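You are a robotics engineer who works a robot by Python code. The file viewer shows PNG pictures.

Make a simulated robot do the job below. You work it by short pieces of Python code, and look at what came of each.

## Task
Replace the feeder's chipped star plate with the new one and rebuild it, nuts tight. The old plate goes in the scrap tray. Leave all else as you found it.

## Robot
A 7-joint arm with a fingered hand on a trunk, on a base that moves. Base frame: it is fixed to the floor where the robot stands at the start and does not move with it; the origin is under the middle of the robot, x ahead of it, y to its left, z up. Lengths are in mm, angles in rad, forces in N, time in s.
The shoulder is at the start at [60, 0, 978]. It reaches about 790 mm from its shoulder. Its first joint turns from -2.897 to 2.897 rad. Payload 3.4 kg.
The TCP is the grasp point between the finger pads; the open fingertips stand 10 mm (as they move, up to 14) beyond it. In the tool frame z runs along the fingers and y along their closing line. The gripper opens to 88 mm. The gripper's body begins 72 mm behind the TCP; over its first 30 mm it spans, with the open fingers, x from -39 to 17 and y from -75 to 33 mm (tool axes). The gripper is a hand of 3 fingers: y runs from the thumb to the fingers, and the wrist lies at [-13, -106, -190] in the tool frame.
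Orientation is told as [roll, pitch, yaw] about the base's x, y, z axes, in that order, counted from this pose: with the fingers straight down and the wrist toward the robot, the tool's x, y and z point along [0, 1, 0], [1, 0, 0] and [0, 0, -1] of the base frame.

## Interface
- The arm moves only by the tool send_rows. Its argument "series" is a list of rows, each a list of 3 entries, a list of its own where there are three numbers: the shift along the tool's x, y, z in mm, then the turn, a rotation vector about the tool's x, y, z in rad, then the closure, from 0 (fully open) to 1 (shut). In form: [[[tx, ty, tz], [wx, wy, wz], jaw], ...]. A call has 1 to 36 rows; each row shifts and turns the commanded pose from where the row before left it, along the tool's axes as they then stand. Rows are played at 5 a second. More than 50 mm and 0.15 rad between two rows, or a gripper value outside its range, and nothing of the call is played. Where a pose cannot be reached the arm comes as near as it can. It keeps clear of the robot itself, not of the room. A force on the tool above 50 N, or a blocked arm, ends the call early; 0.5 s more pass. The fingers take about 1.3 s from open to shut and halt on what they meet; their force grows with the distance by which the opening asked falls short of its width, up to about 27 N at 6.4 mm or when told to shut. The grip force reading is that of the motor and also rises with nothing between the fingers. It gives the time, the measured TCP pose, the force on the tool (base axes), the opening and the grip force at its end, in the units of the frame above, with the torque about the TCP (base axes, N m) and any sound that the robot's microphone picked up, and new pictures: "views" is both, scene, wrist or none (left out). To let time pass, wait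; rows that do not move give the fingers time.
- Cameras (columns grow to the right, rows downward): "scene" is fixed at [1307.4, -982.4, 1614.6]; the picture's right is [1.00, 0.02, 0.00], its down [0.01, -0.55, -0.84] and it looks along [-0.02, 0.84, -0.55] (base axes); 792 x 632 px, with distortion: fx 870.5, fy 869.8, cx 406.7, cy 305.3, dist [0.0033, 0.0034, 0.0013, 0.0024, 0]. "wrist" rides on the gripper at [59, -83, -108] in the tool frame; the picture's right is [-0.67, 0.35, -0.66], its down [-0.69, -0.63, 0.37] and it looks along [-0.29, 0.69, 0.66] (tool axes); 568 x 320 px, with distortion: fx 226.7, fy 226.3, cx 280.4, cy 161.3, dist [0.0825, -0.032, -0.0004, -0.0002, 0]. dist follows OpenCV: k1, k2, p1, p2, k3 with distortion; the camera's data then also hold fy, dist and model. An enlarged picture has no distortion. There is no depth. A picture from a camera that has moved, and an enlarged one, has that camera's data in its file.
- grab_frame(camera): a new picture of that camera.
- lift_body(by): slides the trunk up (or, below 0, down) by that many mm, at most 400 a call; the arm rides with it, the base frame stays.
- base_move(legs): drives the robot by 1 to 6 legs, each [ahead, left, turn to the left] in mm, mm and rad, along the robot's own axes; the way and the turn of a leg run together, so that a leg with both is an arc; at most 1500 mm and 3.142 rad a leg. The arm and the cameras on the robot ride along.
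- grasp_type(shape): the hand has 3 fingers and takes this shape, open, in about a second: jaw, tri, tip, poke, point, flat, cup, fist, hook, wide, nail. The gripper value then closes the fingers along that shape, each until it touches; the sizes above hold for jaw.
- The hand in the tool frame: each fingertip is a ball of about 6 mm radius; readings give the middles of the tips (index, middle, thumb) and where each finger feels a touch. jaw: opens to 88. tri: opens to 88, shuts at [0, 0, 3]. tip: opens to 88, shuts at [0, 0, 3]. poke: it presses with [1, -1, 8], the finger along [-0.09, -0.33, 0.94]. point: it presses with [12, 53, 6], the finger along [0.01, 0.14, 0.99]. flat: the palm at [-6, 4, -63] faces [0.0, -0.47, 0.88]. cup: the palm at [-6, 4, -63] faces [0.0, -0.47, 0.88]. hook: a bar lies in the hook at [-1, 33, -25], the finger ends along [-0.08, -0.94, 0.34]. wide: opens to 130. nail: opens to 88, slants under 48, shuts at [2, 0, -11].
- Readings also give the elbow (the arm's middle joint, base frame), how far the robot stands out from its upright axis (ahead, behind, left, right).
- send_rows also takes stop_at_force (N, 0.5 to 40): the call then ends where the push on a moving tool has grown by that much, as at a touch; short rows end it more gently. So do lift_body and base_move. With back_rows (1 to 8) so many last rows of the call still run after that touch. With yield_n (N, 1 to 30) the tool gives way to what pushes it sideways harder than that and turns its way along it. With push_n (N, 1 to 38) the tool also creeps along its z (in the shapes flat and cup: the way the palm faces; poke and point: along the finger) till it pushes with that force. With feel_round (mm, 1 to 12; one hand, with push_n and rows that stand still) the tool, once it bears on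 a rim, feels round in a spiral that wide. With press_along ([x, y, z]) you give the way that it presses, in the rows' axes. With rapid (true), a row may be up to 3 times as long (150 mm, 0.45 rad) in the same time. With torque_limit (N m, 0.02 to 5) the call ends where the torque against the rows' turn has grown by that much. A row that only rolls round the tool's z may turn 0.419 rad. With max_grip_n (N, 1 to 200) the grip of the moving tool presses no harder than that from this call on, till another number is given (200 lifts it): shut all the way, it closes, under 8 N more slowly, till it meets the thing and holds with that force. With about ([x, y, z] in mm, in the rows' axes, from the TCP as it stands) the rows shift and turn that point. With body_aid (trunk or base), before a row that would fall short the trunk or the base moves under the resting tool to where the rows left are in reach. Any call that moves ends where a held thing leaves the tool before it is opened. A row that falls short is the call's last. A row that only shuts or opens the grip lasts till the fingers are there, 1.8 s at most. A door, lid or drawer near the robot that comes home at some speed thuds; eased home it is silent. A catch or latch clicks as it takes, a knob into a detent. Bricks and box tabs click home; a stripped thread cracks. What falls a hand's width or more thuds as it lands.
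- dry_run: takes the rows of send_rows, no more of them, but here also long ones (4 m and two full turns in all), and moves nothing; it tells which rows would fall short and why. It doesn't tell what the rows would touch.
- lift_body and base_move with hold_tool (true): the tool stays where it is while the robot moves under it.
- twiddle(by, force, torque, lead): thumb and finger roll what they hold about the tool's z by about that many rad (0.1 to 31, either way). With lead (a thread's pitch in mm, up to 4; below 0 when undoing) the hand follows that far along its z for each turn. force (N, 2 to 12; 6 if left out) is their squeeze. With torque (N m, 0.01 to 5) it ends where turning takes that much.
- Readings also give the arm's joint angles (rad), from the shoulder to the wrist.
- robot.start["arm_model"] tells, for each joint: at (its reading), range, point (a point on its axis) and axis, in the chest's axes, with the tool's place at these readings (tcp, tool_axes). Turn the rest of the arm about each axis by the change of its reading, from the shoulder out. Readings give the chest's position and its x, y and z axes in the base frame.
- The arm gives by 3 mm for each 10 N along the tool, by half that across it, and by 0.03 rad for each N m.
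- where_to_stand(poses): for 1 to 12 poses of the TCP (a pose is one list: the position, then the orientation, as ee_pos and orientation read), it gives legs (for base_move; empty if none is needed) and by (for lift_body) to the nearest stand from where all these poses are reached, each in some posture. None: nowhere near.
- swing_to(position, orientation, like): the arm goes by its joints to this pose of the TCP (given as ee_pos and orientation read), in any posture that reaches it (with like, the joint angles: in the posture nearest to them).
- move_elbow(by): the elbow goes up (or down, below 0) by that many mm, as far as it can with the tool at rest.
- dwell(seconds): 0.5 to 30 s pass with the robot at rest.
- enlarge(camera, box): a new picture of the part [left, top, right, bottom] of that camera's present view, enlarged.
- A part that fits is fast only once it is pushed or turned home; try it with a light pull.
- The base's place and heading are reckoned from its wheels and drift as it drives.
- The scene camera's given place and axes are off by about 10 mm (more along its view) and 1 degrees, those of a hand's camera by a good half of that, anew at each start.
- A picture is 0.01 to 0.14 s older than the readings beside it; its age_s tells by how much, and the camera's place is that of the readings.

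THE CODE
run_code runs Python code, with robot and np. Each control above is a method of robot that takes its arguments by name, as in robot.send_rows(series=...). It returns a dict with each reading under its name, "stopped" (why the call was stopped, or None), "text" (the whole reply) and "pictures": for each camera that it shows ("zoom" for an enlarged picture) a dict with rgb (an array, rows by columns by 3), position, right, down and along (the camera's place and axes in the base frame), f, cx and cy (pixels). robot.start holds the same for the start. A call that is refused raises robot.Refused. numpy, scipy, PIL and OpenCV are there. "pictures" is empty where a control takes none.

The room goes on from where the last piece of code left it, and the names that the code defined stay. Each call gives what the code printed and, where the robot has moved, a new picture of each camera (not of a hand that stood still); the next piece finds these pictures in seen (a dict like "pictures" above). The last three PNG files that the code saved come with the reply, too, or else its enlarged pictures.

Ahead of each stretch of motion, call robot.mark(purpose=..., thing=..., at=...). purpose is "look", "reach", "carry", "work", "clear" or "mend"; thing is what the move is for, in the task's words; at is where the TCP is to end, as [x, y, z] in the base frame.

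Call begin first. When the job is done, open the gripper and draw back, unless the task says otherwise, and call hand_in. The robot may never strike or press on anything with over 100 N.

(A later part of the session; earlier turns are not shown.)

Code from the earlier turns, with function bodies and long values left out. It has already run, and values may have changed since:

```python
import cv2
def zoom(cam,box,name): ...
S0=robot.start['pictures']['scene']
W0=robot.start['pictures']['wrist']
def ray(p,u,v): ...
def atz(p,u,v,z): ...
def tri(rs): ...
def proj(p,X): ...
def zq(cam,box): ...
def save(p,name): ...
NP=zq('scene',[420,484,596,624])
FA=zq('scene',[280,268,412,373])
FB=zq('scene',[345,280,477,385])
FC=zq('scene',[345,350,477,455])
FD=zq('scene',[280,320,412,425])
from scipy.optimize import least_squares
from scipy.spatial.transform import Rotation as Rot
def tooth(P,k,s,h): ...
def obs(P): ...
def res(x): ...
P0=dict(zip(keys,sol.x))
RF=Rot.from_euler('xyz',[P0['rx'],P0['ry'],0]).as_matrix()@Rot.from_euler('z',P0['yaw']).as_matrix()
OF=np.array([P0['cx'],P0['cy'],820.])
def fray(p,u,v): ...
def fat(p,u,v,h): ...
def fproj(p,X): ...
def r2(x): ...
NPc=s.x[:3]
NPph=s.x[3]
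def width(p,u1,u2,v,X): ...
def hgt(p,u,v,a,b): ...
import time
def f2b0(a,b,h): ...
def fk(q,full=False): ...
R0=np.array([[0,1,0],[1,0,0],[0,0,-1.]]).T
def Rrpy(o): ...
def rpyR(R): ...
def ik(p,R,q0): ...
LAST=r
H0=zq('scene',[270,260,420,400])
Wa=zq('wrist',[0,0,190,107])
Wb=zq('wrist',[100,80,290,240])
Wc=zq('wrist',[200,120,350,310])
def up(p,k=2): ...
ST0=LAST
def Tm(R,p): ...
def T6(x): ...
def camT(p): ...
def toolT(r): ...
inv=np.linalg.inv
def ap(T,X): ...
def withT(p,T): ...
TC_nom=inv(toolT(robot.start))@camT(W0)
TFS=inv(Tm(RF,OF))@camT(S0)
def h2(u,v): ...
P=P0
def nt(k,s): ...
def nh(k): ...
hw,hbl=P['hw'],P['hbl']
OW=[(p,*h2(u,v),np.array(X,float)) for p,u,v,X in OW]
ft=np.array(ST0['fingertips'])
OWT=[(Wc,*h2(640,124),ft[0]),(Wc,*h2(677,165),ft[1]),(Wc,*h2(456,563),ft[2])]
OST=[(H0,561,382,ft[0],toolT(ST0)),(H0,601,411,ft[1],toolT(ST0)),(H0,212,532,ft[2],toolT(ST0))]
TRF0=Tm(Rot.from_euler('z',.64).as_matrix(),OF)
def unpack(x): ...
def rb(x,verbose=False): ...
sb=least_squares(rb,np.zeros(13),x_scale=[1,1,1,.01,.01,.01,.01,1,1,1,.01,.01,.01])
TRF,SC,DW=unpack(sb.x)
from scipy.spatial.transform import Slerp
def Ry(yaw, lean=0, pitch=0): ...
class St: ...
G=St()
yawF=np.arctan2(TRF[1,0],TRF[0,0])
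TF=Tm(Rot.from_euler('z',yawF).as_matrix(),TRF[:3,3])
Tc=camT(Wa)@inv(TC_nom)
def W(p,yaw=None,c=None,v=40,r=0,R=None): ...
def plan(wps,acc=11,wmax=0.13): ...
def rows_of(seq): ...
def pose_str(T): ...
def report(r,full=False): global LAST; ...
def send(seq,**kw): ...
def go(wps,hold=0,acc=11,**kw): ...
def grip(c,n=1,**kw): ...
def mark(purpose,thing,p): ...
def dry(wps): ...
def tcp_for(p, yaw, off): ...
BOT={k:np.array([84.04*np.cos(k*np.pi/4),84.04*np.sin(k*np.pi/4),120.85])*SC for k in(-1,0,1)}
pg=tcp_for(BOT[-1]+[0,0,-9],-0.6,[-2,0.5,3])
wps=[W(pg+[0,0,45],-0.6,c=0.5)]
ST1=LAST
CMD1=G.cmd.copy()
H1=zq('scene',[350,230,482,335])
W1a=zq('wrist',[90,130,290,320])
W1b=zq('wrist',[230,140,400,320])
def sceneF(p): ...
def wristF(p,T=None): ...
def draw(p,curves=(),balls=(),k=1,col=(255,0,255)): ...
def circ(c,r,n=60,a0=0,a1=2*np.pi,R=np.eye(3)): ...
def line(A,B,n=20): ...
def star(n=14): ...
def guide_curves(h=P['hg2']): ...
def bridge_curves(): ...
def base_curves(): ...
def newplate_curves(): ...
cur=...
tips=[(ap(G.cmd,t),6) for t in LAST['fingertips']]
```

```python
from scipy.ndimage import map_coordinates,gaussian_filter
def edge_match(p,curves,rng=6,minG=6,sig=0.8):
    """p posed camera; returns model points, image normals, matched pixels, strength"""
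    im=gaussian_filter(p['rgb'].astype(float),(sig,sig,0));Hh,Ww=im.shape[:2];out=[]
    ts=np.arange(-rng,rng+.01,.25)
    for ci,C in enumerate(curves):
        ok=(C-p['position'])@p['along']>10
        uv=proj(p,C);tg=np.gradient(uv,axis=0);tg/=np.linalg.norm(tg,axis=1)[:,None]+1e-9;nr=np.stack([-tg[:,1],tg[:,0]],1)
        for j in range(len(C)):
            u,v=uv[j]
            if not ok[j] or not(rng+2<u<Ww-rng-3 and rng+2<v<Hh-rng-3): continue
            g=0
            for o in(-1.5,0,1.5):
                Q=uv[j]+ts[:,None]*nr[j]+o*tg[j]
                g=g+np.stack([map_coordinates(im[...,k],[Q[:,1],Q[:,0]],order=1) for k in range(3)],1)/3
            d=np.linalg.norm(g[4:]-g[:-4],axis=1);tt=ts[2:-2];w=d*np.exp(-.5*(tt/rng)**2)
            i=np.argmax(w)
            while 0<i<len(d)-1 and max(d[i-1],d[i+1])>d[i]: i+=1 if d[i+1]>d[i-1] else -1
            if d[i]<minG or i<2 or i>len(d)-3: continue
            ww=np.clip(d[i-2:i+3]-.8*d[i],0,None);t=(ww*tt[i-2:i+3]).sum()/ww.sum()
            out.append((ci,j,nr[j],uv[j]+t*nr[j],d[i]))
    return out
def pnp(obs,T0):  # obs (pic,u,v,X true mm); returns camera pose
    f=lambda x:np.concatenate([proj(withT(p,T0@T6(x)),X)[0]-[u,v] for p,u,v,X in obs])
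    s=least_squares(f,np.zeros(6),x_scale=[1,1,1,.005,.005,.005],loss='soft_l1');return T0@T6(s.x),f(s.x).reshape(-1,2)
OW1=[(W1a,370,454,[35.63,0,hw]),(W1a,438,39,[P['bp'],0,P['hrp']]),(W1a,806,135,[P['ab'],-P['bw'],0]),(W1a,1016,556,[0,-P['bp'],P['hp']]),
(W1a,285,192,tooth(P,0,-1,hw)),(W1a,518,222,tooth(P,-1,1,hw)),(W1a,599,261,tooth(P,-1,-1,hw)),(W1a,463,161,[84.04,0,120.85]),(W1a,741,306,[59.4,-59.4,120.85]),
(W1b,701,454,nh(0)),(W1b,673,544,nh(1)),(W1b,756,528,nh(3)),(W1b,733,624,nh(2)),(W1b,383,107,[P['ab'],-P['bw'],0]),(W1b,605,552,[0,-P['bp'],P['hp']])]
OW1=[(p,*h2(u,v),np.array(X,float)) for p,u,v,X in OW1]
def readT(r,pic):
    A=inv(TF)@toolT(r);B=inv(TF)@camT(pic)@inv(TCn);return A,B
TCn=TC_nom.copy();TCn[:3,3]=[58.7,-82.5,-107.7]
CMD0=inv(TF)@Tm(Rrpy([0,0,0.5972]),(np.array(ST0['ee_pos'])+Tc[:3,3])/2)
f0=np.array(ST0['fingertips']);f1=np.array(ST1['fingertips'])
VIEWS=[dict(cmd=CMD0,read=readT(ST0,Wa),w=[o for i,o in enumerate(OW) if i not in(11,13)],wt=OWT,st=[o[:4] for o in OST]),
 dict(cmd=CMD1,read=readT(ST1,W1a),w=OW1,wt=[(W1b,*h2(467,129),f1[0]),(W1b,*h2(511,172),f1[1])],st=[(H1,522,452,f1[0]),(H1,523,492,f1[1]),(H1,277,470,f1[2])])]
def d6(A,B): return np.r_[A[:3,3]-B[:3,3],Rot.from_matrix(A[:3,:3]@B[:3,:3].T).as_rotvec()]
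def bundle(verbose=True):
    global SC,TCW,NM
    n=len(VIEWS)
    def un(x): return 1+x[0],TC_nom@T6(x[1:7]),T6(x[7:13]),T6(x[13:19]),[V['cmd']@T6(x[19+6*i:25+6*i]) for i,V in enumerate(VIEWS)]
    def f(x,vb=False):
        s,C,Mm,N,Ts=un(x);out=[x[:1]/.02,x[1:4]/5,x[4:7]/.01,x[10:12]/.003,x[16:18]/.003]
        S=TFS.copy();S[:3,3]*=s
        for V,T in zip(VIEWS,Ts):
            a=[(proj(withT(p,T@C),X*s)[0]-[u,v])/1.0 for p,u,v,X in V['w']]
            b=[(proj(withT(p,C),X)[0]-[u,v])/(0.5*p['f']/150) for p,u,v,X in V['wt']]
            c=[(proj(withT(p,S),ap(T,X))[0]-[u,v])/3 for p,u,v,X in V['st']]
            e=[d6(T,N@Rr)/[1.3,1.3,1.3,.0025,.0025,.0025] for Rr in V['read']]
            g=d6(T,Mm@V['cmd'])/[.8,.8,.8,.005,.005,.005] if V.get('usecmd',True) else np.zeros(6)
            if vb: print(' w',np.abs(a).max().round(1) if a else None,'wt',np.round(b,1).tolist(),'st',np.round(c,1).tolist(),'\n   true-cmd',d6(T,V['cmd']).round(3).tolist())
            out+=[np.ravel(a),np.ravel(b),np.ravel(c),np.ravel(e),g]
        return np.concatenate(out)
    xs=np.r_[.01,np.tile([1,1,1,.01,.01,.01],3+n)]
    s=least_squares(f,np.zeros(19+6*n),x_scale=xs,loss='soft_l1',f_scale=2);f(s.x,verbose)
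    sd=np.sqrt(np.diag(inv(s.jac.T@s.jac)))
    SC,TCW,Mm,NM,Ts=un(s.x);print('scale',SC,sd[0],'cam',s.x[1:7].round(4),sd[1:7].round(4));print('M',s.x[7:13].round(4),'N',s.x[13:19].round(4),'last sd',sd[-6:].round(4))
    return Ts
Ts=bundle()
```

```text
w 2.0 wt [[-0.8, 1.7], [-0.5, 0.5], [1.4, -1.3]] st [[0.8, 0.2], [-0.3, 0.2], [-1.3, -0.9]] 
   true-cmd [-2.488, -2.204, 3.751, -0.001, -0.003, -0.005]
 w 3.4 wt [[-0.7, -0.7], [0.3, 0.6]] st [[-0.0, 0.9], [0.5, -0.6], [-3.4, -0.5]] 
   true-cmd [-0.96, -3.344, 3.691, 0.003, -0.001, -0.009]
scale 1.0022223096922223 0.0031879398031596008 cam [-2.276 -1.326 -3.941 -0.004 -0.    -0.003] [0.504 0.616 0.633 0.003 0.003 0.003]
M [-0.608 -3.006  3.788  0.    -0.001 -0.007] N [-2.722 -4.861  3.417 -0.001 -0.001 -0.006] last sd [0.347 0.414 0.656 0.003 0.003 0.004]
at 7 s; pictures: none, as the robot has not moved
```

```python
def rebase(Mx,Nx):
    global TF
    TF=TF@inv(Nx);G.cmd=Mx@G.cmd
    for V in VIEWS: V['cmd']=Mx@V['cmd'];V['read']=[Nx@x for x in V['read']]
rebase(T6(np.array([-0.608,-3.006,3.788,0,0,-0.007])),T6(np.array([-2.722,-4.861,3.417,0,0,-0.006])))
def wristF(p,T=None): return withT(p,(G.cmd if T is None else T)@TCW)
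SC=1.0
BOT={k:np.array([84.04*np.cos(k*np.pi/4),84.04*np.sin(k*np.pi/4),120.85]) for k in(-1,0,1)}
OFFJ=[-2,0.3,3]
pg=tcp_for(BOT[-1]+[0,0,-8],-0.6,OFFJ)
mark('reach','bottle',pg)
r=go([W(pg+[0,0,20],-0.6,r=10,v=20),W(pg,v=12)])
r=grip(0.8,max_grip_n=12)
A=zq('scene',[350,280,482,385]);B=zq('wrist',[150,110,350,290])
tips=[(ap(G.cmd,t),5.5) for t in LAST['fingertips']]
cur=guide_curves()+bridge_curves()+[circ(b,13.7,30) for b in BOT.values()]
save(draw(sceneF(A),cur,tips),'a.png');save(draw(wristF(B),cur,tips,2),'b.png')
```

```text
t 8.9 | cmd [ 60.3 -57.6 115.8] rpy [ 0.   0.  -0.6] | read [ 60.7 -58.6 115.1] rpy [ 0.003 -0.001 -0.598] | F [-0.9  0.6  0.5] M [-0.01  0.03  0.03] | w 43.9 gf 0.1 | stop None
    fingertips: [[5.1, 27.9, 3.1], [-9.5, 27.9, 2.9], [-0.3, -29.0, 2.3]] ; joint angles: [0.674, 0.054, 0.541, 1.958, -0.501, 0.59, 0.759] ; joints allow a turn about the tool's z of: [1.92, -0.175] ; trunk travel left (down, up): [-451.0, 139.0]
t 9.9 | cmd [ 60.3 -57.6 115.8] rpy [ 0.   0.  -0.6] | read [ 60.5 -58.2 115. ] rpy [ 0.004 -0.001 -0.6  ] | F [-0.8  0.1  0. ] M [ 0.03 -0.03  0.  ] | w 26.7 gf 10.4 | stop None
    mean force: [-0.36, 0.13, -0.14] ; fingertips: [[4.5, 17.0, 2.5], [-8.9, 17.8, 2.0], [-0.5, -16.4, 2.8]] ; touch: [[4.0, 13.8, 3.0], [-7.3, 13.9, 2.1], [-1.4, -13.7, 1.5]] ; joint angles: [0.672, 0.052, 0.543, 1.96, -0.501, 0.588, 0.761] ; joints allow a turn about the tool's z of: [1.92, -0.175] ; trunk travel left (down, up): [-451.0, 139.0]
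at 10 s; pictures: scene, wrist, a.png, b.png
```

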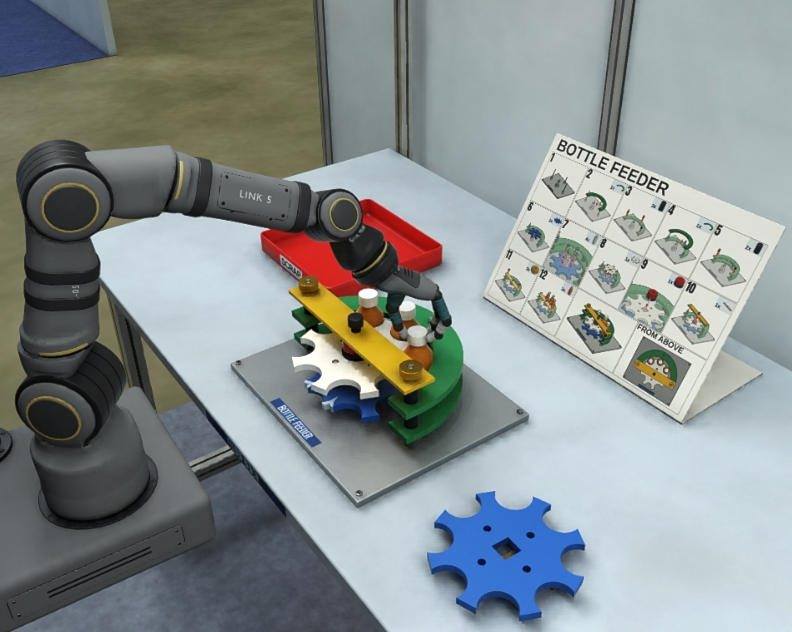

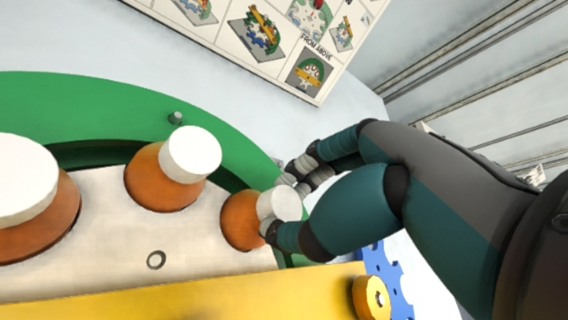

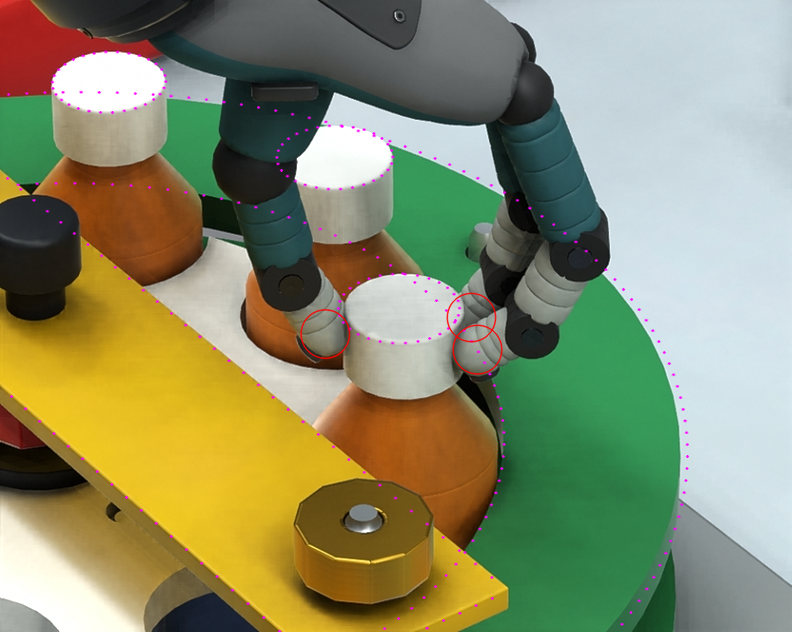

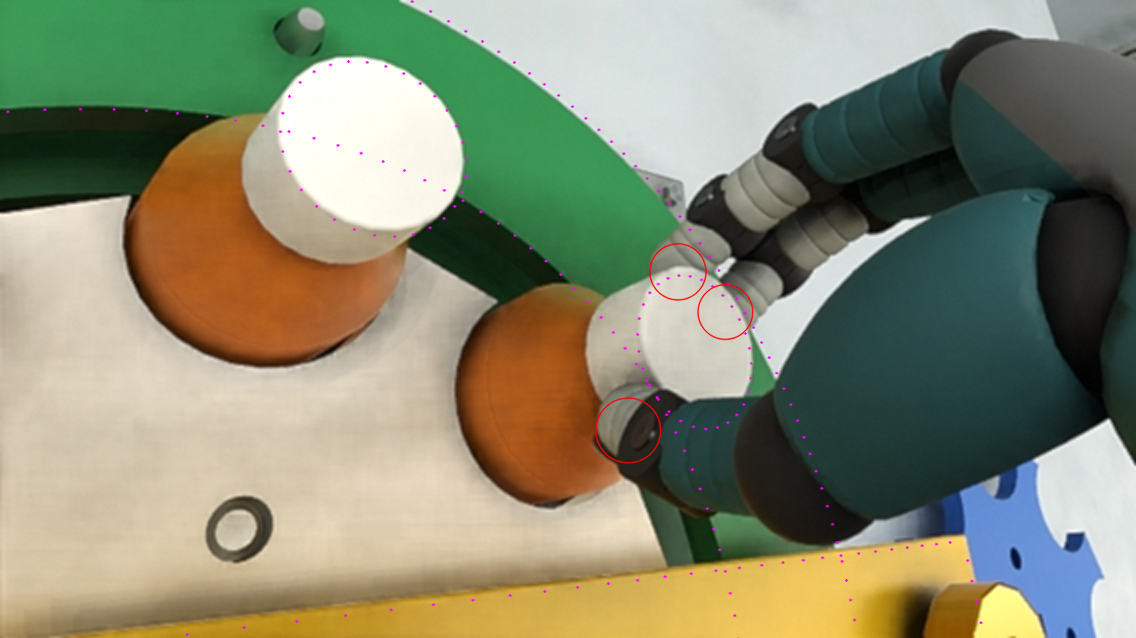

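```python
SPOT={-1:(np.array([222,-135.]),-0.35),0:(np.array([230,-55.]),-0.2),1:(np.array([230,25.]),0.0)}
p0=G.cmd[:3,3].copy();sp,yw=SPOT[-1]
pe=tcp_for([*sp,112.85-8.3],yw,OFFJ)
mark('carry','bottle',pe)
r=go([W(p0+[0,0,60],v=25),W(p0+[0,0,118],r=30,v=35),W([pe[0],pe[1],p0[2]+118],yw,r=40),W(pe+[0,0,22],v=35),W(pe+[0,0,3],v=10)],hold=2)
A=zq('scene',[480,290,640,420])
cur=[circ([*sp,-8.3+3],21.6,40),circ([*sp,120.85-8.3+3],13.7,30)]
save(draw(sceneF(A),cur),'a.png')
```

```text
t 13.7 | cmd [ 222.4 -133.   110.6] rpy [ 0.    0.   -0.35] | read [ 220.9 -132.8  110.5] rpy [-0.001  0.002 -0.353] | F [ 0.5  0.1 -1.9] M [-0.05 -0.04  0.04] | w 23.0 gf 12.4 | stop None
    mean force: [0.1, -0.03, -1.79] ; fingertips: [[4.5, 17.0, 2.5], [-9.3, 16.8, 3.7], [-0.5, -16.4, 2.8]] ; touch: [[2.9, 14.2, 3.3], [-8.0, 13.9, 2.7], [-0.4, -12.9, 1.6]] ; joint angles: [0.545, 0.805, 0.522, 0.965, -0.527, 0.822, 0.26] ; joints allow a turn about the tool's z of: [0.873, -0.698] ; trunk travel left (down, up): [-451.0, 139.0]
at 14 s; pictures: scene, wrist, a.png
```

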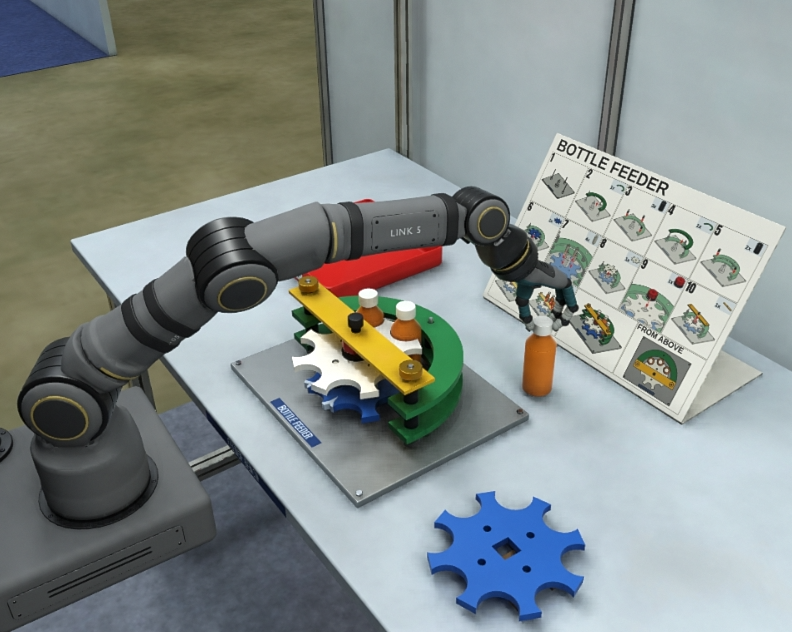

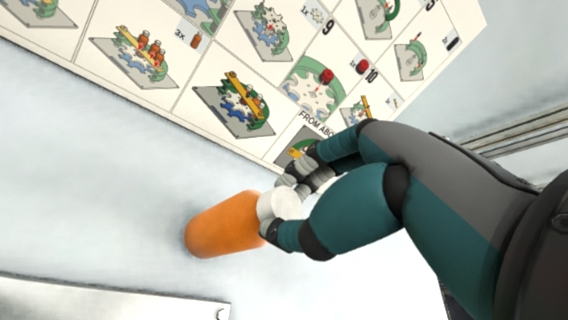

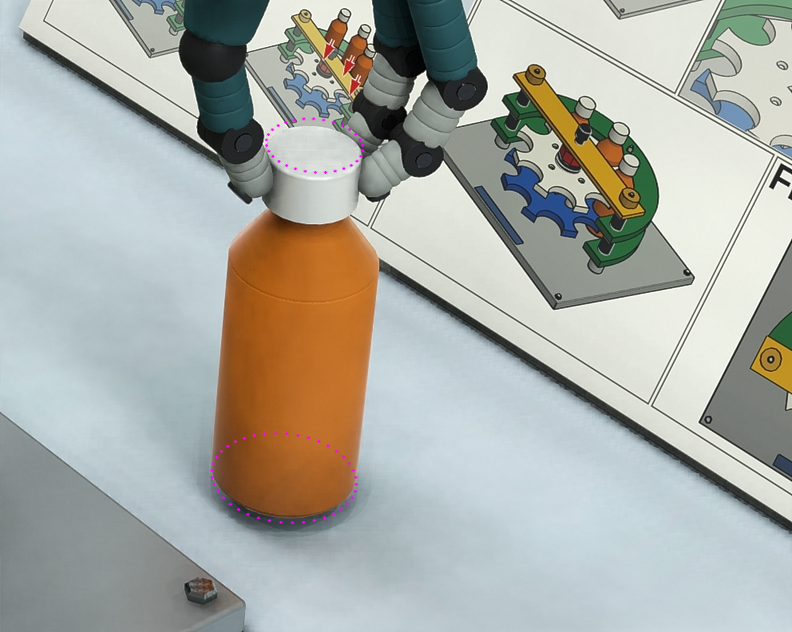

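```python
r=go([W(G.cmd[:3,3]+[0,0,-3],v=3)],hold=3)
```

```text
t 14.8 | cmd [ 222.4 -133.   107.6] rpy [ 0.    0.   -0.35] | read [ 222.8 -133.9  106.6] rpy [-0.001  0.002 -0.353] | F [ 0.2 -0.4 -1.7] M [ 0.02 -0.    0.  ] | w 23.0 gf 12.3 | stop None
    mean force: [0.15, 0.25, -1.56] ; fingertips: [[4.5, 17.0, 2.5], [-9.3, 16.8, 3.7], [-0.5, -16.4, 2.8]] ; touch: [[2.9, 13.4, 3.7], [-7.6, 13.4, 2.8], [-0.8, -13.0, 1.7]] ; joint angles: [0.543, 0.806, 0.518, 0.972, -0.529, 0.812, 0.264] ; joints allow a turn about the tool's z of: [0.873, -0.698] ; trunk travel left (down, up): [-451.0, 139.0]
at 15 s; pictures: scene, wrist
```

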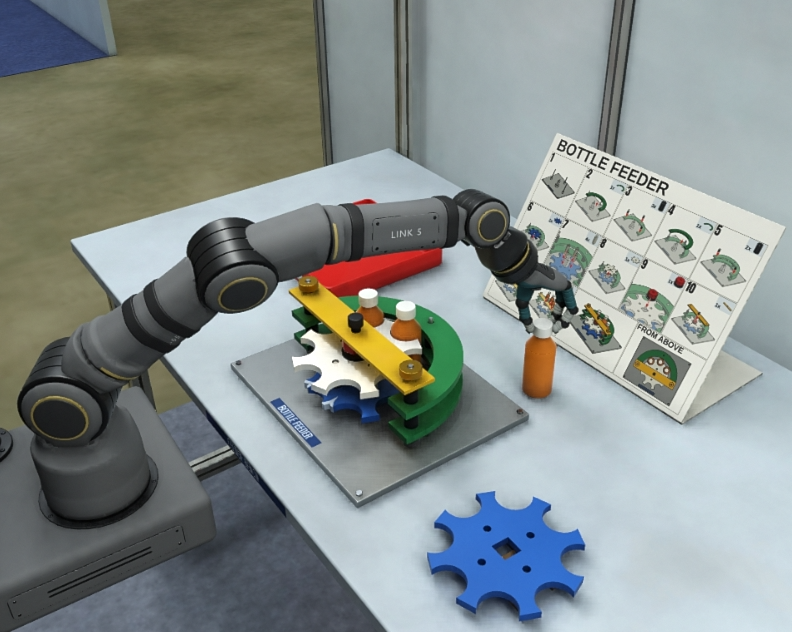

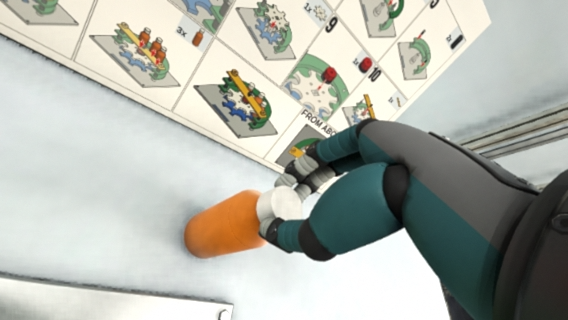

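```python
def down(d,step=1.0,**kw):
    n=int(np.ceil(abs(d)/step));T=G.cmd.copy();seq=[]
    for i in range(1,n+1):
        Tn=T.copy();Tn[2,3]-=d*i/n;seq.append((Tn,G.c))
    return send(seq,**kw)
r=down(7,1.0,stop_at_force=2)
print(r['text'])
A=zq('scene',[480,290,640,420]);save(A,'a.png')
```

```text
t 16.4 | cmd [ 223.1 -133.3  104.8] rpy [-0.001  0.002 -0.353] | read [ 223.1 -133.3  104.8] rpy [-0.001  0.002 -0.353] | F [-0.1  0.4 -0.6] M [-0.01 -0.01  0.02] | w 23.0 gf 12.0 | stop stopped in row 6: the force on the tool changed by as much as was asked; the commanded pose now lies on the row's line, as far along as the tool got
    fingertips: [[4.5, 17.0, 2.5], [-9.3, 16.8, 3.7], [-0.5, -16.4, 2.8]] ; touch: [[3.1, 14.1, 2.4], [-7.6, 13.7, 2.8], [-0.4, -13.8, 2.1]] ; joint angles: [0.543, 0.81, 0.517, 0.976, -0.529, 0.806, 0.264] ; joints allow a turn about the tool's z of: [0.873, -0.698] ; trunk travel left (down, up): [-451.0, 139.0] ; stopped in row 6: the force on the tool changed by as much as was asked; the commanded pose now lies on the row's line, as far along as the tool got
time: 16.4
ee_pos: [1458.1, 12.1, 936.0]
orientation: [-0.001, 0.002, 0.287]
ft_force: [-0.3, 0.3, -0.6]
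moment: [0.0, -0.01, 0.02]
gripper_width: 23.0
gripper_force: 12.0
shape: jaw
fingertips: [[4.5, 17.0, 2.5], [-9.3, 16.8, 3.7], [-0.5, -16.4, 2.8]]
touch: [[3.1, 14.1, 2.4], [-7.6, 13.7, 2.8], [-0.4, -13.8, 2.1]]
joint angles: [0.543, 0.81, 0.517, 0.976, -0.529, 0.806, 0.264]
elbow: [1078.0, -161.3, 1134.3]
joints allow a turn about the tool's z of: [0.873, -0.698]
trunk travel left (down, up): [-451.0, 139.0]
robot x, y, heading: [819.9, -225.6, 0.599]
stands out: [707.0, 277.0, 276.0, 278.0]
chest position: [819.7, -225.8, 978.9]
chest axes: [[0.8268, 0.5624, -0.0001], [-0.5624, 0.8268, -0.0002], [0.0, 0.0002, 1.0]]
stopped in row 6: the force on the tool changed by as much as was asked; the commanded pose now lies on the row's line, as far along as the tool got
at 16 s; pictures: scene, wrist, a.png
```

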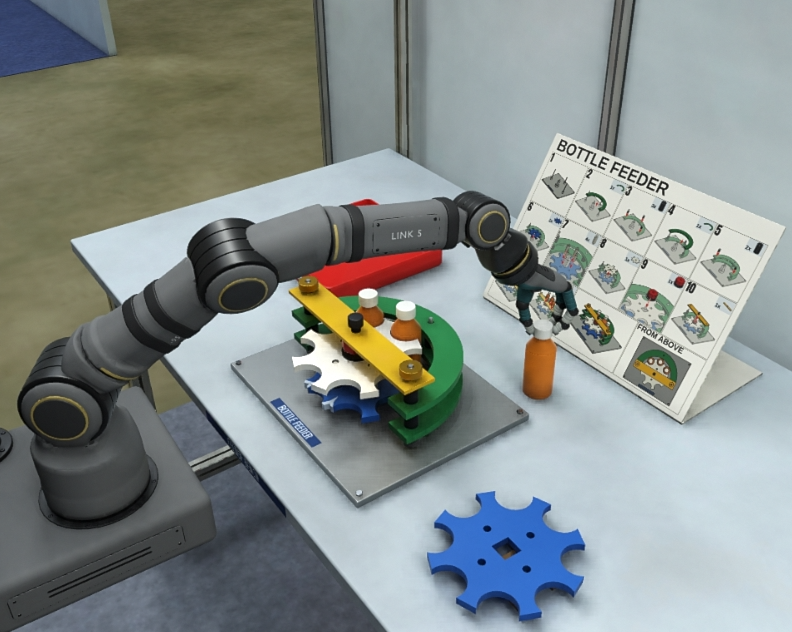

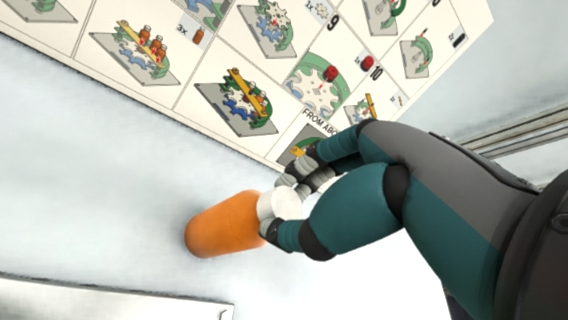

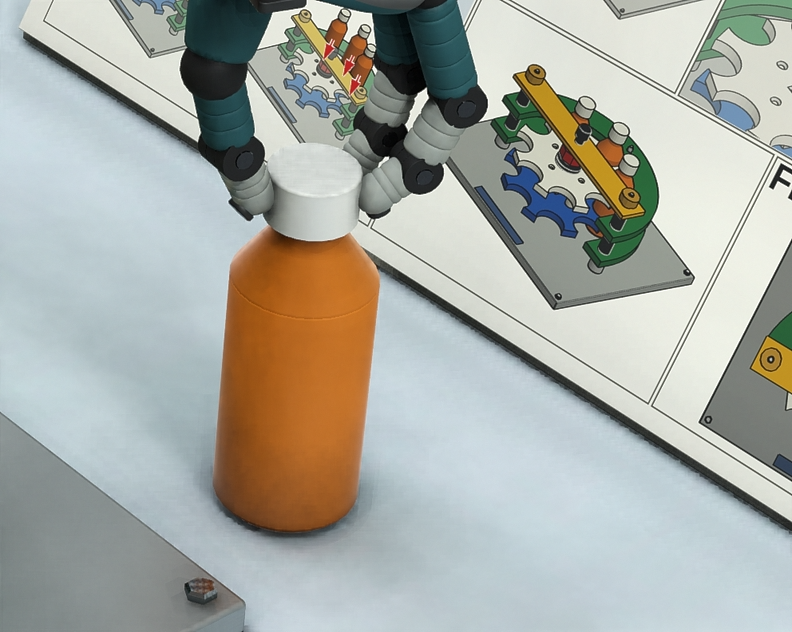

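```python
def send(seq,**kw):
    for i in range(0,len(seq),36):
        part=seq[i:i+36];r=robot.send_rows(series=rows_of(part),**kw)
        if r['stopped']:
            import re
            m=re.search(r'row (\d+)',r['stopped']);k=int(m.group(1)) if m else len(part)
            Tr=inv(TF)@toolT(r);poly=[G.cmd]+[t for t,c in part[:k]];best=None
            for A_,B_ in zip(poly[:-1],poly[1:]):
                d=B_[:3,3]-A_[:3,3];t=np.clip((Tr[:3,3]-A_[:3,3])@d/(d@d+1e-9),0,1);q=A_[:3,3]+t*d;e=np.linalg.norm(q-Tr[:3,3])
                if best is None or e<=best[0]: best=(e,Tm(Slerp([0,1],Rot.from_matrix([A_[:3,:3],B_[:3,:3]]))(t).as_matrix(),q))
            G.cmd=best[1];G.c=part[min(k,len(part))-1][1];report(r);return r
        G.c=part[-1][1];G.cmd=part[-1][0].copy()
    report(r);return r
G.cmd=Tm(Ry(-0.35),[222.4,-133.0,104.7])
HT=-11.3
PUT={-1:G.cmd.copy()}
p0=G.cmd[:3,3].copy()
mark('clear','bottle',p0+[0,0,45])
r=grip(0.5)
pg=tcp_for(BOT[0]+[0,0,-8],0,OFFJ)
mark('reach','bottle',pg)
r=go([W(p0+[0,0,50],r=22,v=25),W(pg+[0,0,42],0,r=20),W(pg+[0,0,14],v=20),W(pg,v=10)])
A=zq('scene',[350,260,482,365]);B=zq('wrist',[150,110,350,290])
tips=[(ap(G.cmd,t),5.5) for t in LAST['fingertips']]
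cur=guide_curves()+bridge_curves()+[circ(b,13.7,30) for b in BOT.values()]
save(draw(sceneF(A),cur,tips),'a.png');save(draw(wristF(B),cur,tips,2),'b.png')
```

```text
t 17.9 | cmd [ 222.4 -133.   104.7] rpy [ 0.    0.   -0.35] | read [ 223.3 -133.4  104.7] rpy [-0.001  0.002 -0.353] | F [ 0.8 -0.8  0.1] M [ 0.01 -0.01 -0.01] | w 43.3 gf 0.1 | stop None
    mean force: [-0.15, -0.1, 0.11] ; fingertips: [[5.0, 27.6, 3.0], [-10.1, 28.1, 3.3], [-1.1, -28.4, 1.6]] ; joint angles: [0.541, 0.812, 0.517, 0.972, -0.529, 0.806, 0.264] ; joints allow a turn about the tool's z of: [0.873, -0.698] ; trunk travel left (down, up): [-451.0, 139.0]
t 21.0 | cmd [ 83.7   2.  115.8] rpy [0. 0. 0.] | read [ 83.9   0.9 114.4] rpy [ 0.002 -0.001  0.002] | F [ 1.  -0.2  0.7] M [0.01 0.   0.01] | w 43.4 gf 0.1 | stop None
    fingertips: [[5.0, 27.6, 3.0], [-10.1, 28.1, 3.3], [-1.1, -28.4, 1.6]] ; joint angles: [0.946, 0.138, 0.85, 1.909, 0.014, 0.504, -0.19] ; joints allow a turn about the tool's z of: [2.443, -2.094] ; trunk travel left (down, up): [-451.0, 139.0]
at 21 s; pictures: scene, wrist, a.png, b.png
```

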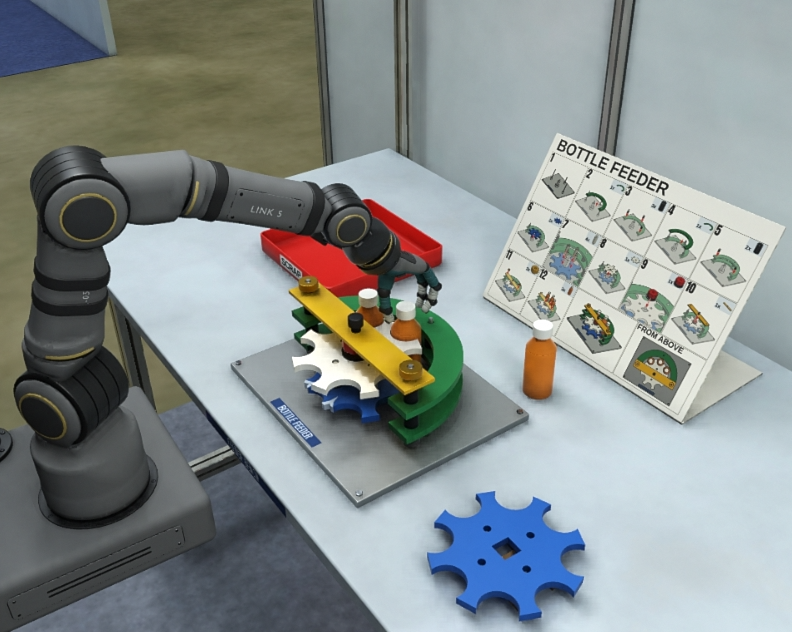

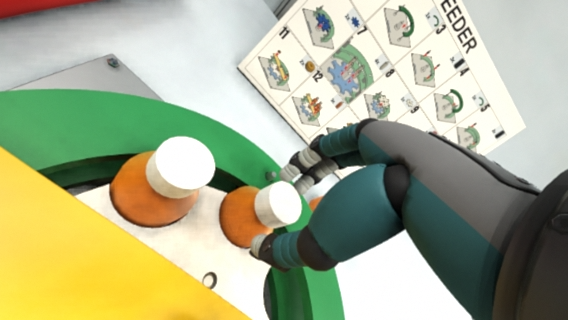

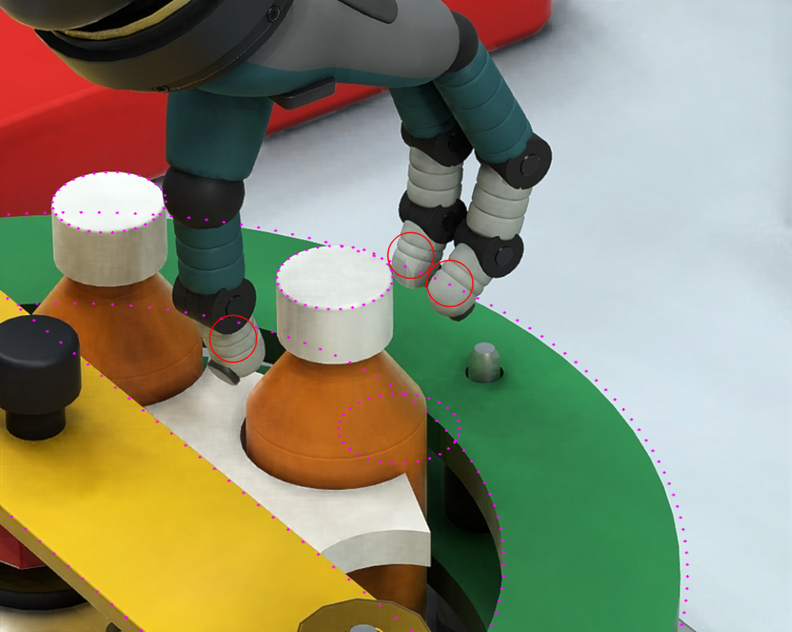

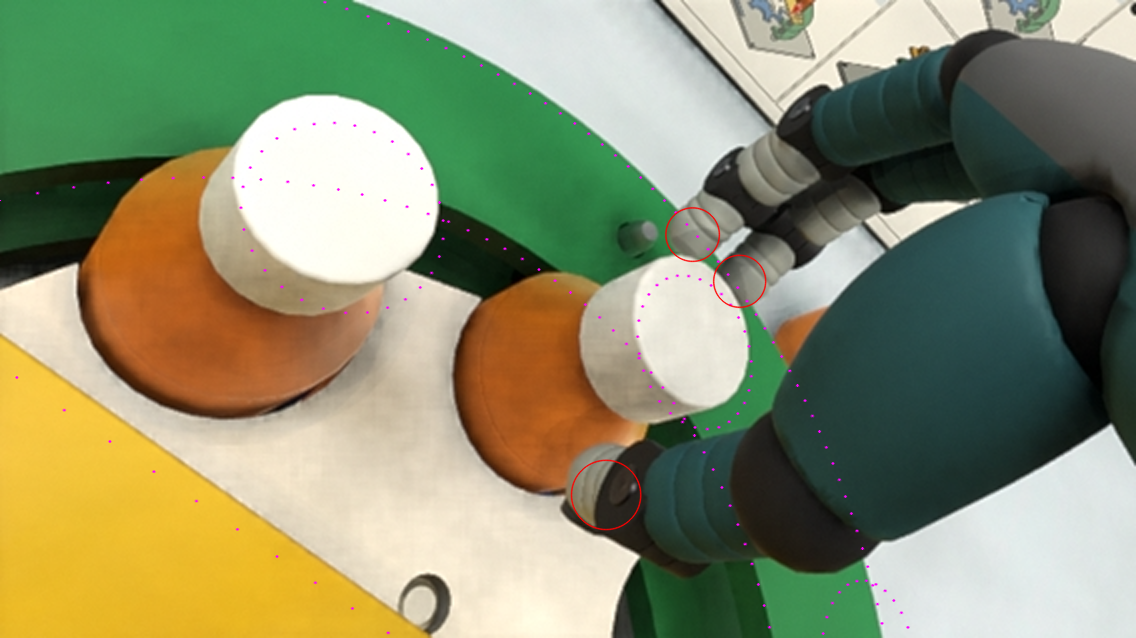

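```python
MD=dict(gi=107.35,go=148.3,hg2=75.5,hg1=33.9,tg=9.5,ag=-21.6,pc=84.04,pr=22.8,R=90.84,al=.1365,hw=75.5,hbl=34.1,tp=9.55,sq=12.2,hr=5.0,rh=35.63)
def star(n=14,M=None,holes=True):
    M=M or MD;out=[]
    for k in range(8):
        c=M['pc']*np.array([np.cos(k*np.pi/4),np.sin(k*np.pi/4),0]);an=k*np.pi/4+np.pi/8
        A=M['R']*np.array([np.cos(an-M['al']),np.sin(an-M['al']),0]);B=M['R']*np.array([np.cos(an+M['al']),np.sin(an+M['al']),0])
        t=np.linspace(np.pi/2+.08,1.5*np.pi-.08,n)+k*np.pi/4
        out.append(c+M['pr']*np.stack([np.cos(t),np.sin(t),0*t],1));out.append(line(A,B,5))
    if holes:
        s=M['sq'];cs=[[s,s,0],[-s,s,0],[-s,-s,0],[s,-s,0]]
        out+=[line(cs[i],cs[(i+1)%4],6) for i in range(4)]
        out+=[circ([M['rh']*np.cos(k*np.pi/2),M['rh']*np.sin(k*np.pi/2),0],M['hr'],14) for k in range(4)]
    return out
def in_star(X,T):
    Y=ap(inv(T),X);r=np.hypot(Y[...,0],Y[...,1]);an=np.arctan2(Y[...,1],Y[...,0]);da=(an+np.pi/8)%(np.pi/4)-np.pi/8
    return (Y[...,2]<-.2)&(Y[...,2]>-MD['tp']+.2)&(r<MD['R']-1)&(np.hypot(r*np.cos(da)-MD['pc'],r*np.sin(da))>MD['pr']+.3)
def in_cyl(X,c,r,h0,h1): return (np.hypot(X[...,0]-c[0],X[...,1]-c[1])<r)&(X[...,2]>h0)&(X[...,2]<h1)
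def in_caps(X,A,B,r):
    d=B-A;t=np.clip((X-A)@d/(d@d+1e-9),0,1);return np.linalg.norm(X-A-t[...,None]*d,axis=-1)<r
Tz=lambda p,yaw=0:Tm(Rot.from_euler('z',yaw).as_matrix(),p)
WORLD=dict(bottles={-1:np.array([222,-135,HT]),0:np.array([84,0,0.]),1:np.array([59.4,59.4,0])},bridge=Tz([0,0,P['hb']]),nuts={1:np.array([0,128.4,112.3]),-1:np.array([0,-128.4,112.3])},
   red=np.array([0,0,75.5]),plates=dict(white=Tz([0,0,75.5]),old=Tz([0,0,34.1]),new=Tz(NPc,NPph)),spacers={})
def solid(X):
    r=np.hypot(X[...,0],X[...,1]);z=X[...,2]
    m=(r>MD['gi']+.3)&(r<MD['go']-.3)&(X[...,0]>MD['ag']+.3)&(((z<MD['hg2']-.2)&(z>MD['hg2']-MD['tg']+.2))|((z<MD['hg1']-.2)&(z>MD['hg1']-MD['tg']+.2)))
    m|=(X[...,0]>P['af']+.5)&(X[...,0]<P['ab']-.5)&(np.abs(X[...,1])<P['bw']-.5)&(z<-.3)
    for s in(1,-1): m|=in_cyl(X,[0,s*128.4],10.5,0,107)|in_cyl(X,[0,s*128.4],4.5,0,131)
    m|=in_cyl(X,[128.4,0],10,0,66)|in_cyl(X,[128.4,0],4.5,0,83)|in_cyl(X,[0,0],17,0,74)|in_cyl(X,[0,0],4.5,0,100)
    for b in WORLD['bottles'].values(): m|=in_cyl(X,b,22.3,b[2],b[2]+98)|in_cyl(X,b,15,b[2],b[2]+122)
    for b in WORLD['nuts'].values(): m|=in_cyl(X,b,16,b[2],b[2]+18)
    for b in WORLD['spacers'].values(): m|=in_cyl(X,b,8,b[2],b[2]+40)
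    b=WORLD['red'];m|=in_cyl(X,b,22,b[2],b[2]+29)
    Y=ap(inv(WORLD['bridge']),X);m|=(np.abs(Y[...,0])<P['brw']-.3)&(np.abs(Y[...,1])<P['brl']-.3)&(Y[...,2]<-.2)&(Y[...,2]>-4.7)|in_cyl(Y,[0,0],12,0,26)
    for T in WORLD['plates'].values(): m|=in_star(X,T)
    return m
def hand_solid(X,T,tips,wrist):
    Y=ap(inv(T),X);tips=np.array(tips,float);m=np.zeros(Y.shape[:-1],bool);a=np.array
    kn=[a([8,25,-78.]),a([-16,25,-78.]),a([2,-38,-85.])]
    for i in range(3):
        mid=(tips[i]+kn[i])/2+(a([0,20,0]) if i<2 else a([0,-8,0]))
        m|=in_caps(Y,tips[i],mid,12)|in_caps(Y,mid,kn[i],14 if i<2 else 19)
    m|=in_caps(Y,a([-8,10,-88.]),a([-10,-45,-115.]),30)|in_caps(Y,a([-10,-55,-125.]),a([-13,-106,-190.]),44)
    return m
def visible(C,p,T=None,tips=None,extra=None):
    o=np.array(p['position']);d=o-C;L=np.linalg.norm(d,axis=1);d=d/L[:,None]
    ts=np.r_[np.arange(1.5,40,1.5),np.arange(40,330,3.)];X=C[:,None]+d[:,None]*np.minimum(ts[None],L[:,None]-3)[...,None]
    m=solid(X)
    if T is not None: m|=hand_solid(X,T,tips,True)
    if extra is not None: m|=extra(X)
    return ~m.any(1)
def efit(model,x0,xs,rngs=(8,4,2.5),prior=None,T=None,tips=None,vis=True,sig=0.8,extra=None,minG=6):
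    """model(x)-> list of (posed pic, curves)"""
    x=np.array(x0,float)
    for rng in rngs:
        Ms=[]
        for p,cs in model(x):
            ms=edge_match(p,cs,rng,minG=minG,sig=sig)
            if ms and vis:
                C=np.array([cs[m[0]][m[1]] for m in ms]);v=visible(C,p,T,tips,extra);ms=[m for m,k in zip(ms,v) if k]
            off=np.r_[0,np.cumsum([len(c) for c in cs])]
            Ms.append((np.array([off[m[0]]+m[1] for m in ms],int),np.array([m[2] for m in ms]).reshape(-1,2),np.array([m[3] for m in ms]).reshape(-1,2)))
        def f(x):
            out=[((proj(p,np.concatenate(cs)[I])-Q)*N).sum(1) for (p,cs),(I,N,Q) in zip(model(x),Ms) if len(I)]
            sc=max(rng/6,.4);e=np.concatenate(out)/sc;e=np.sign(e)*np.sqrt(np.log1p(e*e))
            return np.r_[e,prior(x) if prior else []]
        s=least_squares(f,x,x_scale=xs,diff_step=None);x=s.x
    e=np.concatenate([((proj(p,np.concatenate(cs)[I])-Q)*N).sum(1) for (p,cs),(I,N,Q) in zip(model(x),Ms) if len(I)])
    sd=np.sqrt(np.diag(np.linalg.pinv(s.jac.T@s.jac)))
    G.fitpts=[np.concatenate(cs)[I] for (p,cs),(I,N,Q) in zip(model(x),Ms)];G.Ms=Ms
    return x,sd,(len(e),int((np.abs(e)<1).sum()),round(float(np.median(np.abs(e))),2))
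# refine the star plate's shape on the new plate
ks=['pc','pr','al','sq','hr','rh']
def m1(x):
    M=dict(MD,**dict(zip(ks,x[6:])));return [(sceneF(NP),[ap(Tz(NPc,NPph)@T6(x[:6]),c) for c in star(24,M)])]
x,sd,q=efit(m1,[0]*6+[MD[k] for k in ks],[1,1,1,.01,.01,.01,1,1,.01,1,1,1],rngs=(6,3,2),vis=False);print(x,sd,q)
MD.update(zip(ks,x[6:]));WORLD['plates']['new']=Tz(NPc,NPph)@T6(x[:6]);print(pose_str(WORLD['plates']['new']@Tm(R0,[0,0,0])))
save(draw(sceneF(NP),m1(x)[0][1]),'a.png')
wb=dict(WORLD['bottles']);WORLD['bottles'][-1]=np.array([59.4,-59.4,0])
def m2(x):
    cs=[circ([x[2],x[3],MD['hg2']],x[0],120,-1.7,1.7),circ([x[2],x[3],MD['hg2']],x[1],160,-1.68,1.68)]
    return [(sceneF(p),cs) for p in (FA,FB,FC)]
x,sd,q=efit(m2,[107.35,148.5,0,0],[1,1,1,1],rngs=(8,4,2));print(x,sd,q)
save(draw(sceneF(FB),[G.fitpts[1]]),'b.png');save(draw(sceneF(FC),[G.fitpts[2]]),'c.png')
WORLD['bottles']=wb
```

```text
[-11.975 -13.137  19.992  -0.001   0.001   0.     82.012  22.586   0.261  11.921   4.723  34.732] [0.008 0.008 0.006 0.    0.    0.    0.032 0.022 0.001 0.024 0.016 0.022] (295, 294, 0.07)
[ -38.2 -362.7   36.2] rpy [-0.001  0.001 -0.037]
[107.318 148.382  -0.046   0.297] [0.039 0.034 0.042 0.019] (211, 209, 0.11)
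at 21 s; pictures: a.png, b.png, c.png
```

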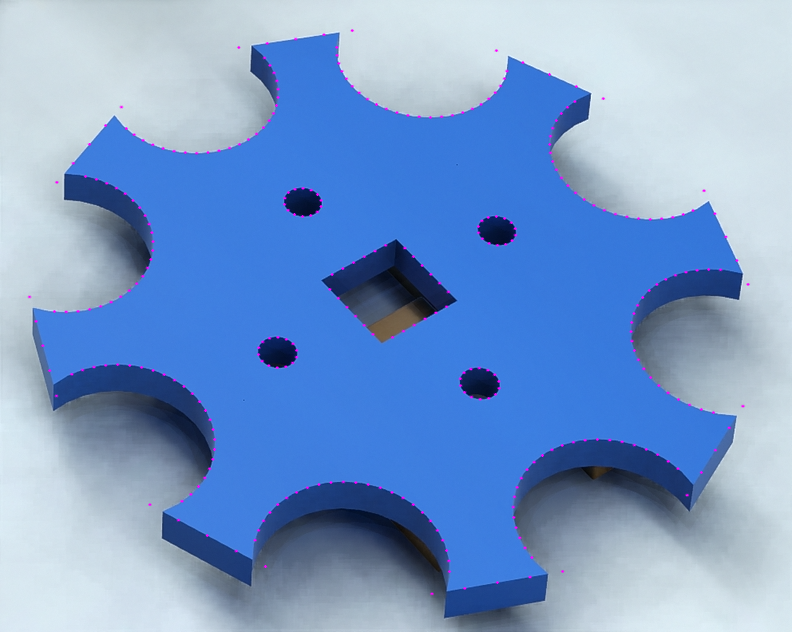

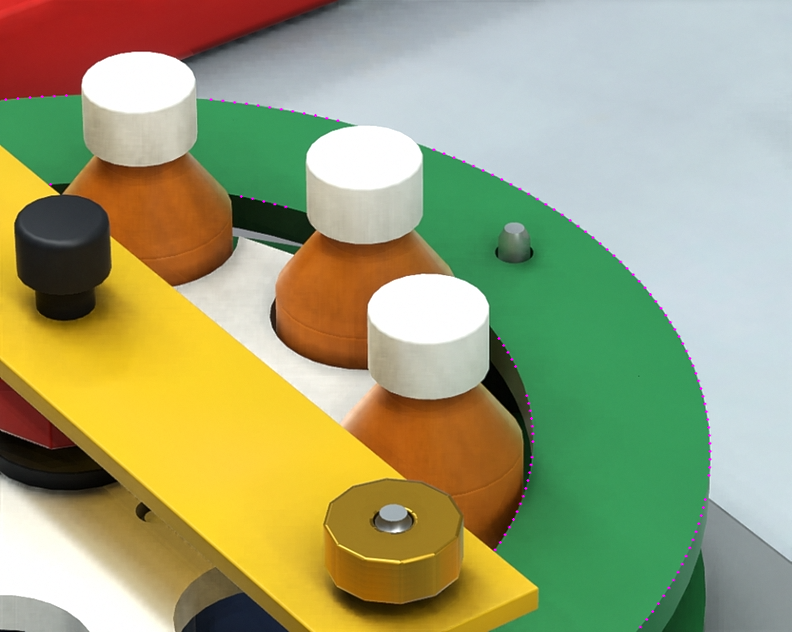

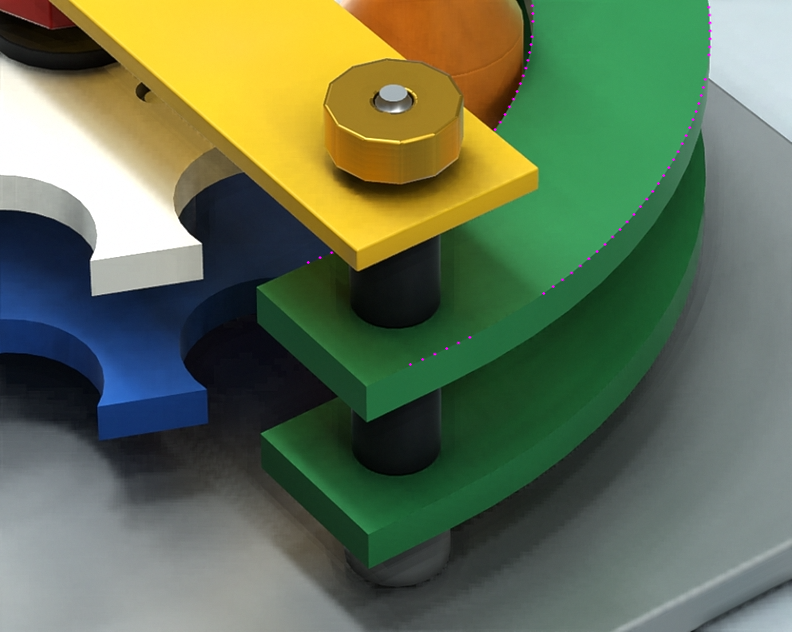

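```python
MD['al']=.1365;MD['gi']=107.32;MD['go']=148.35
ks=['pc','pr','sq','hr','rh']
MD.update(pc=84.04,pr=23.1,sq=12.2,hr=4.85,rh=35.6)
x,sd,q=efit(m1,[0]*6+[MD[k] for k in ks],[1,1,1,.01,.01,.01,1,1,1,1,1],rngs=(6,3,2),vis=False);print(x,sd,q)
MD.update(zip(ks,x[6:]));WORLD['plates']['new']=Tz(NPc,NPph)@T6(x[:6]);print(pose_str(WORLD['plates']['new']@Tm(R0,[0,0,0])))
def ps(T): return pose_str(T@Tm(R0,[0,0,0]))
wb=dict(WORLD['bottles']);WORLD['bottles'][-1]=np.array([59.4,-59.4,0])
def m3(x): return [(sceneF(p),[ap(Tz([0,0,75.5])@T6(x),c) for c in star(24)]) for p in (FA,FB,FD)]
x,sd,q=efit(m3,[0]*6,[1,1,1,.01,.01,.01],rngs=(5,3,2),prior=lambda x:np.r_[x[2]/.1,x[3:5]/.0005]);print('white',x,sd,q);WORLD['plates']['white']=Tz([0,0,75.5])@T6(x)
def m3(x): return [(sceneF(p),[ap(Tz([0,0,34.1])@T6(x),c) for c in star(24)]) for p in (FD,FC)]
x,sd,q=efit(m3,[0]*6,[1,1,1,.01,.01,.01],rngs=(5,3,2),prior=lambda x:np.r_[x[2]/.1,x[3:5]/.0005]);print('old',x,sd,q);WORLD['plates']['old']=Tz([0,0,34.1])@T6(x)
WORLD['bottles']=wb
def rect(a0,a1,b0,b1,h,na=20,nb=40):
    c=[[a0,b1,h],[a0,b0,h],[a1,b0,h],[a1,b1,h]];return [line(c[i],c[(i+1)%4],nb if i%2==0 else na) for i in range(4)]
def guide_curves():
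    h=MD['hg2'];cs=[circ([0,.15,h],MD['gi'],110,-1.7,1.7),circ([0,.15,h],MD['go'],140,-1.68,1.68),circ([128.4,0,h],4.7,14)]
    for s in(1,-1):
        for hh in(MD['hg2'],MD['hg1']): cs.append(line([MD['ag'],s*108,hh],[MD['ag'],s*147,hh],8))
    return cs
def world_curves(skip=()):
    cs=guide_curves()+rect(P['af'],P['ab'],-P['bw'],P['bw'],-0.3,40,50)
    if 'bridge' not in skip: cs+=[ap(WORLD['bridge'],c) for c in rect(-P['brw'],P['brw'],-P['brl'],P['brl'],0,8,60)]
    for k,T in WORLD['plates'].items():
        if k not in skip: cs+=[ap(T,c) for c in star(12)]
    return cs
WBOX=[[0,40,220,180],[0,180,220,320],[170,60,400,200],[170,190,400,320]]
def wlook(skip=(),show=None,extra=None,pics=None,T0=None,rngs=(14,8,4,2.5)):
    pics=pics or [zq('wrist',b) for b in WBOX];cs=world_curves(skip);tips=LAST['fingertips']
    A_,B_=readT(LAST,pics[0])
    if T0 is None:
        T0=G.cmd.copy();T0[:3,3]=(G.cmd[:3,3]+A_[:3,3]+B_[:3,3])/3;T0[:3,:3]=A_[:3,:3]
    mod=lambda x:[(wristF(p,T0@T6(x)),cs) for p in pics]
    x,sd,q=efit(mod,np.zeros(6),[1,1,1,.005,.005,.005],rngs=rngs,prior=lambda x:np.r_[x[:3]/2.,x[3:]/.003],T=T0,tips=tips,extra=extra)
    T=T0@T6(x);G.true=T;G.wp=pics
    print('TRUE',pose_str(T),'true-cmd',d6(T,G.cmd).round(3),'| true-read',d6(T,A_)[:3].round(1),d6(T,B_)[:3].round(1),'sd',sd[:3].round(2),q)
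    G.wl.append(dict(cmd=G.cmd.copy(),true=T,read=(A_,B_),pics=pics,Ms=G.Ms,pts=G.fitpts,q=LAST['joint angles'],F=LAST['ft_force']))
    if show:
        ims=[draw(wristF(p,T),[c]) for p,c in zip(pics,G.fitpts)];hh=min(i.shape[0] for i in ims);ims=[i[:hh] for i in ims]
        save(np.vstack([np.hstack([ims[0],ims[2]]),np.hstack([ims[1],ims[3]])]),show)
    return T
G.wl=[]
t0=time.time();T=wlook(show='a.png');print(time.time()-t0)
tips=[(ap(T,t),5.5) for t in LAST['fingertips']]
save(draw(sceneF(A),[],tips),'b.png')
```

```text
[-0.478 -0.488  0.76  -0.001  0.001  0.    84.089 23.158 12.223  4.843 35.613] [0.113 0.123 0.188 0.    0.    0.    0.036 0.023 0.025 0.016 0.024] (311, 310, 0.06)
[ -26.3 -350.5   17. ] rpy [-0.001  0.001 -0.037]
white [-0.133  0.112  0.202 -0.    -0.    -0.   ] [0.057 0.097 0.082 0.    0.    0.   ] (308, 308, 0.12)
old [-0.118  0.107  0.02  -0.     0.     0.   ] [0.077 0.112 0.097 0.    0.    0.001] (89, 88, 0.1)
TRUE [ 81.7  -1.  114.5] rpy [ 0.001 -0.006  0.002] true-cmd [-2.039 -3.026 -1.304  0.001 -0.006  0.002] | true-read [-2.2 -1.9  0.1] [-0.1 -0.8 -0.3] sd [0.05 0.02 0.07] (195, 194, 0.12)
6.703781843185425
at 21 s; pictures: a.png, b.png
```

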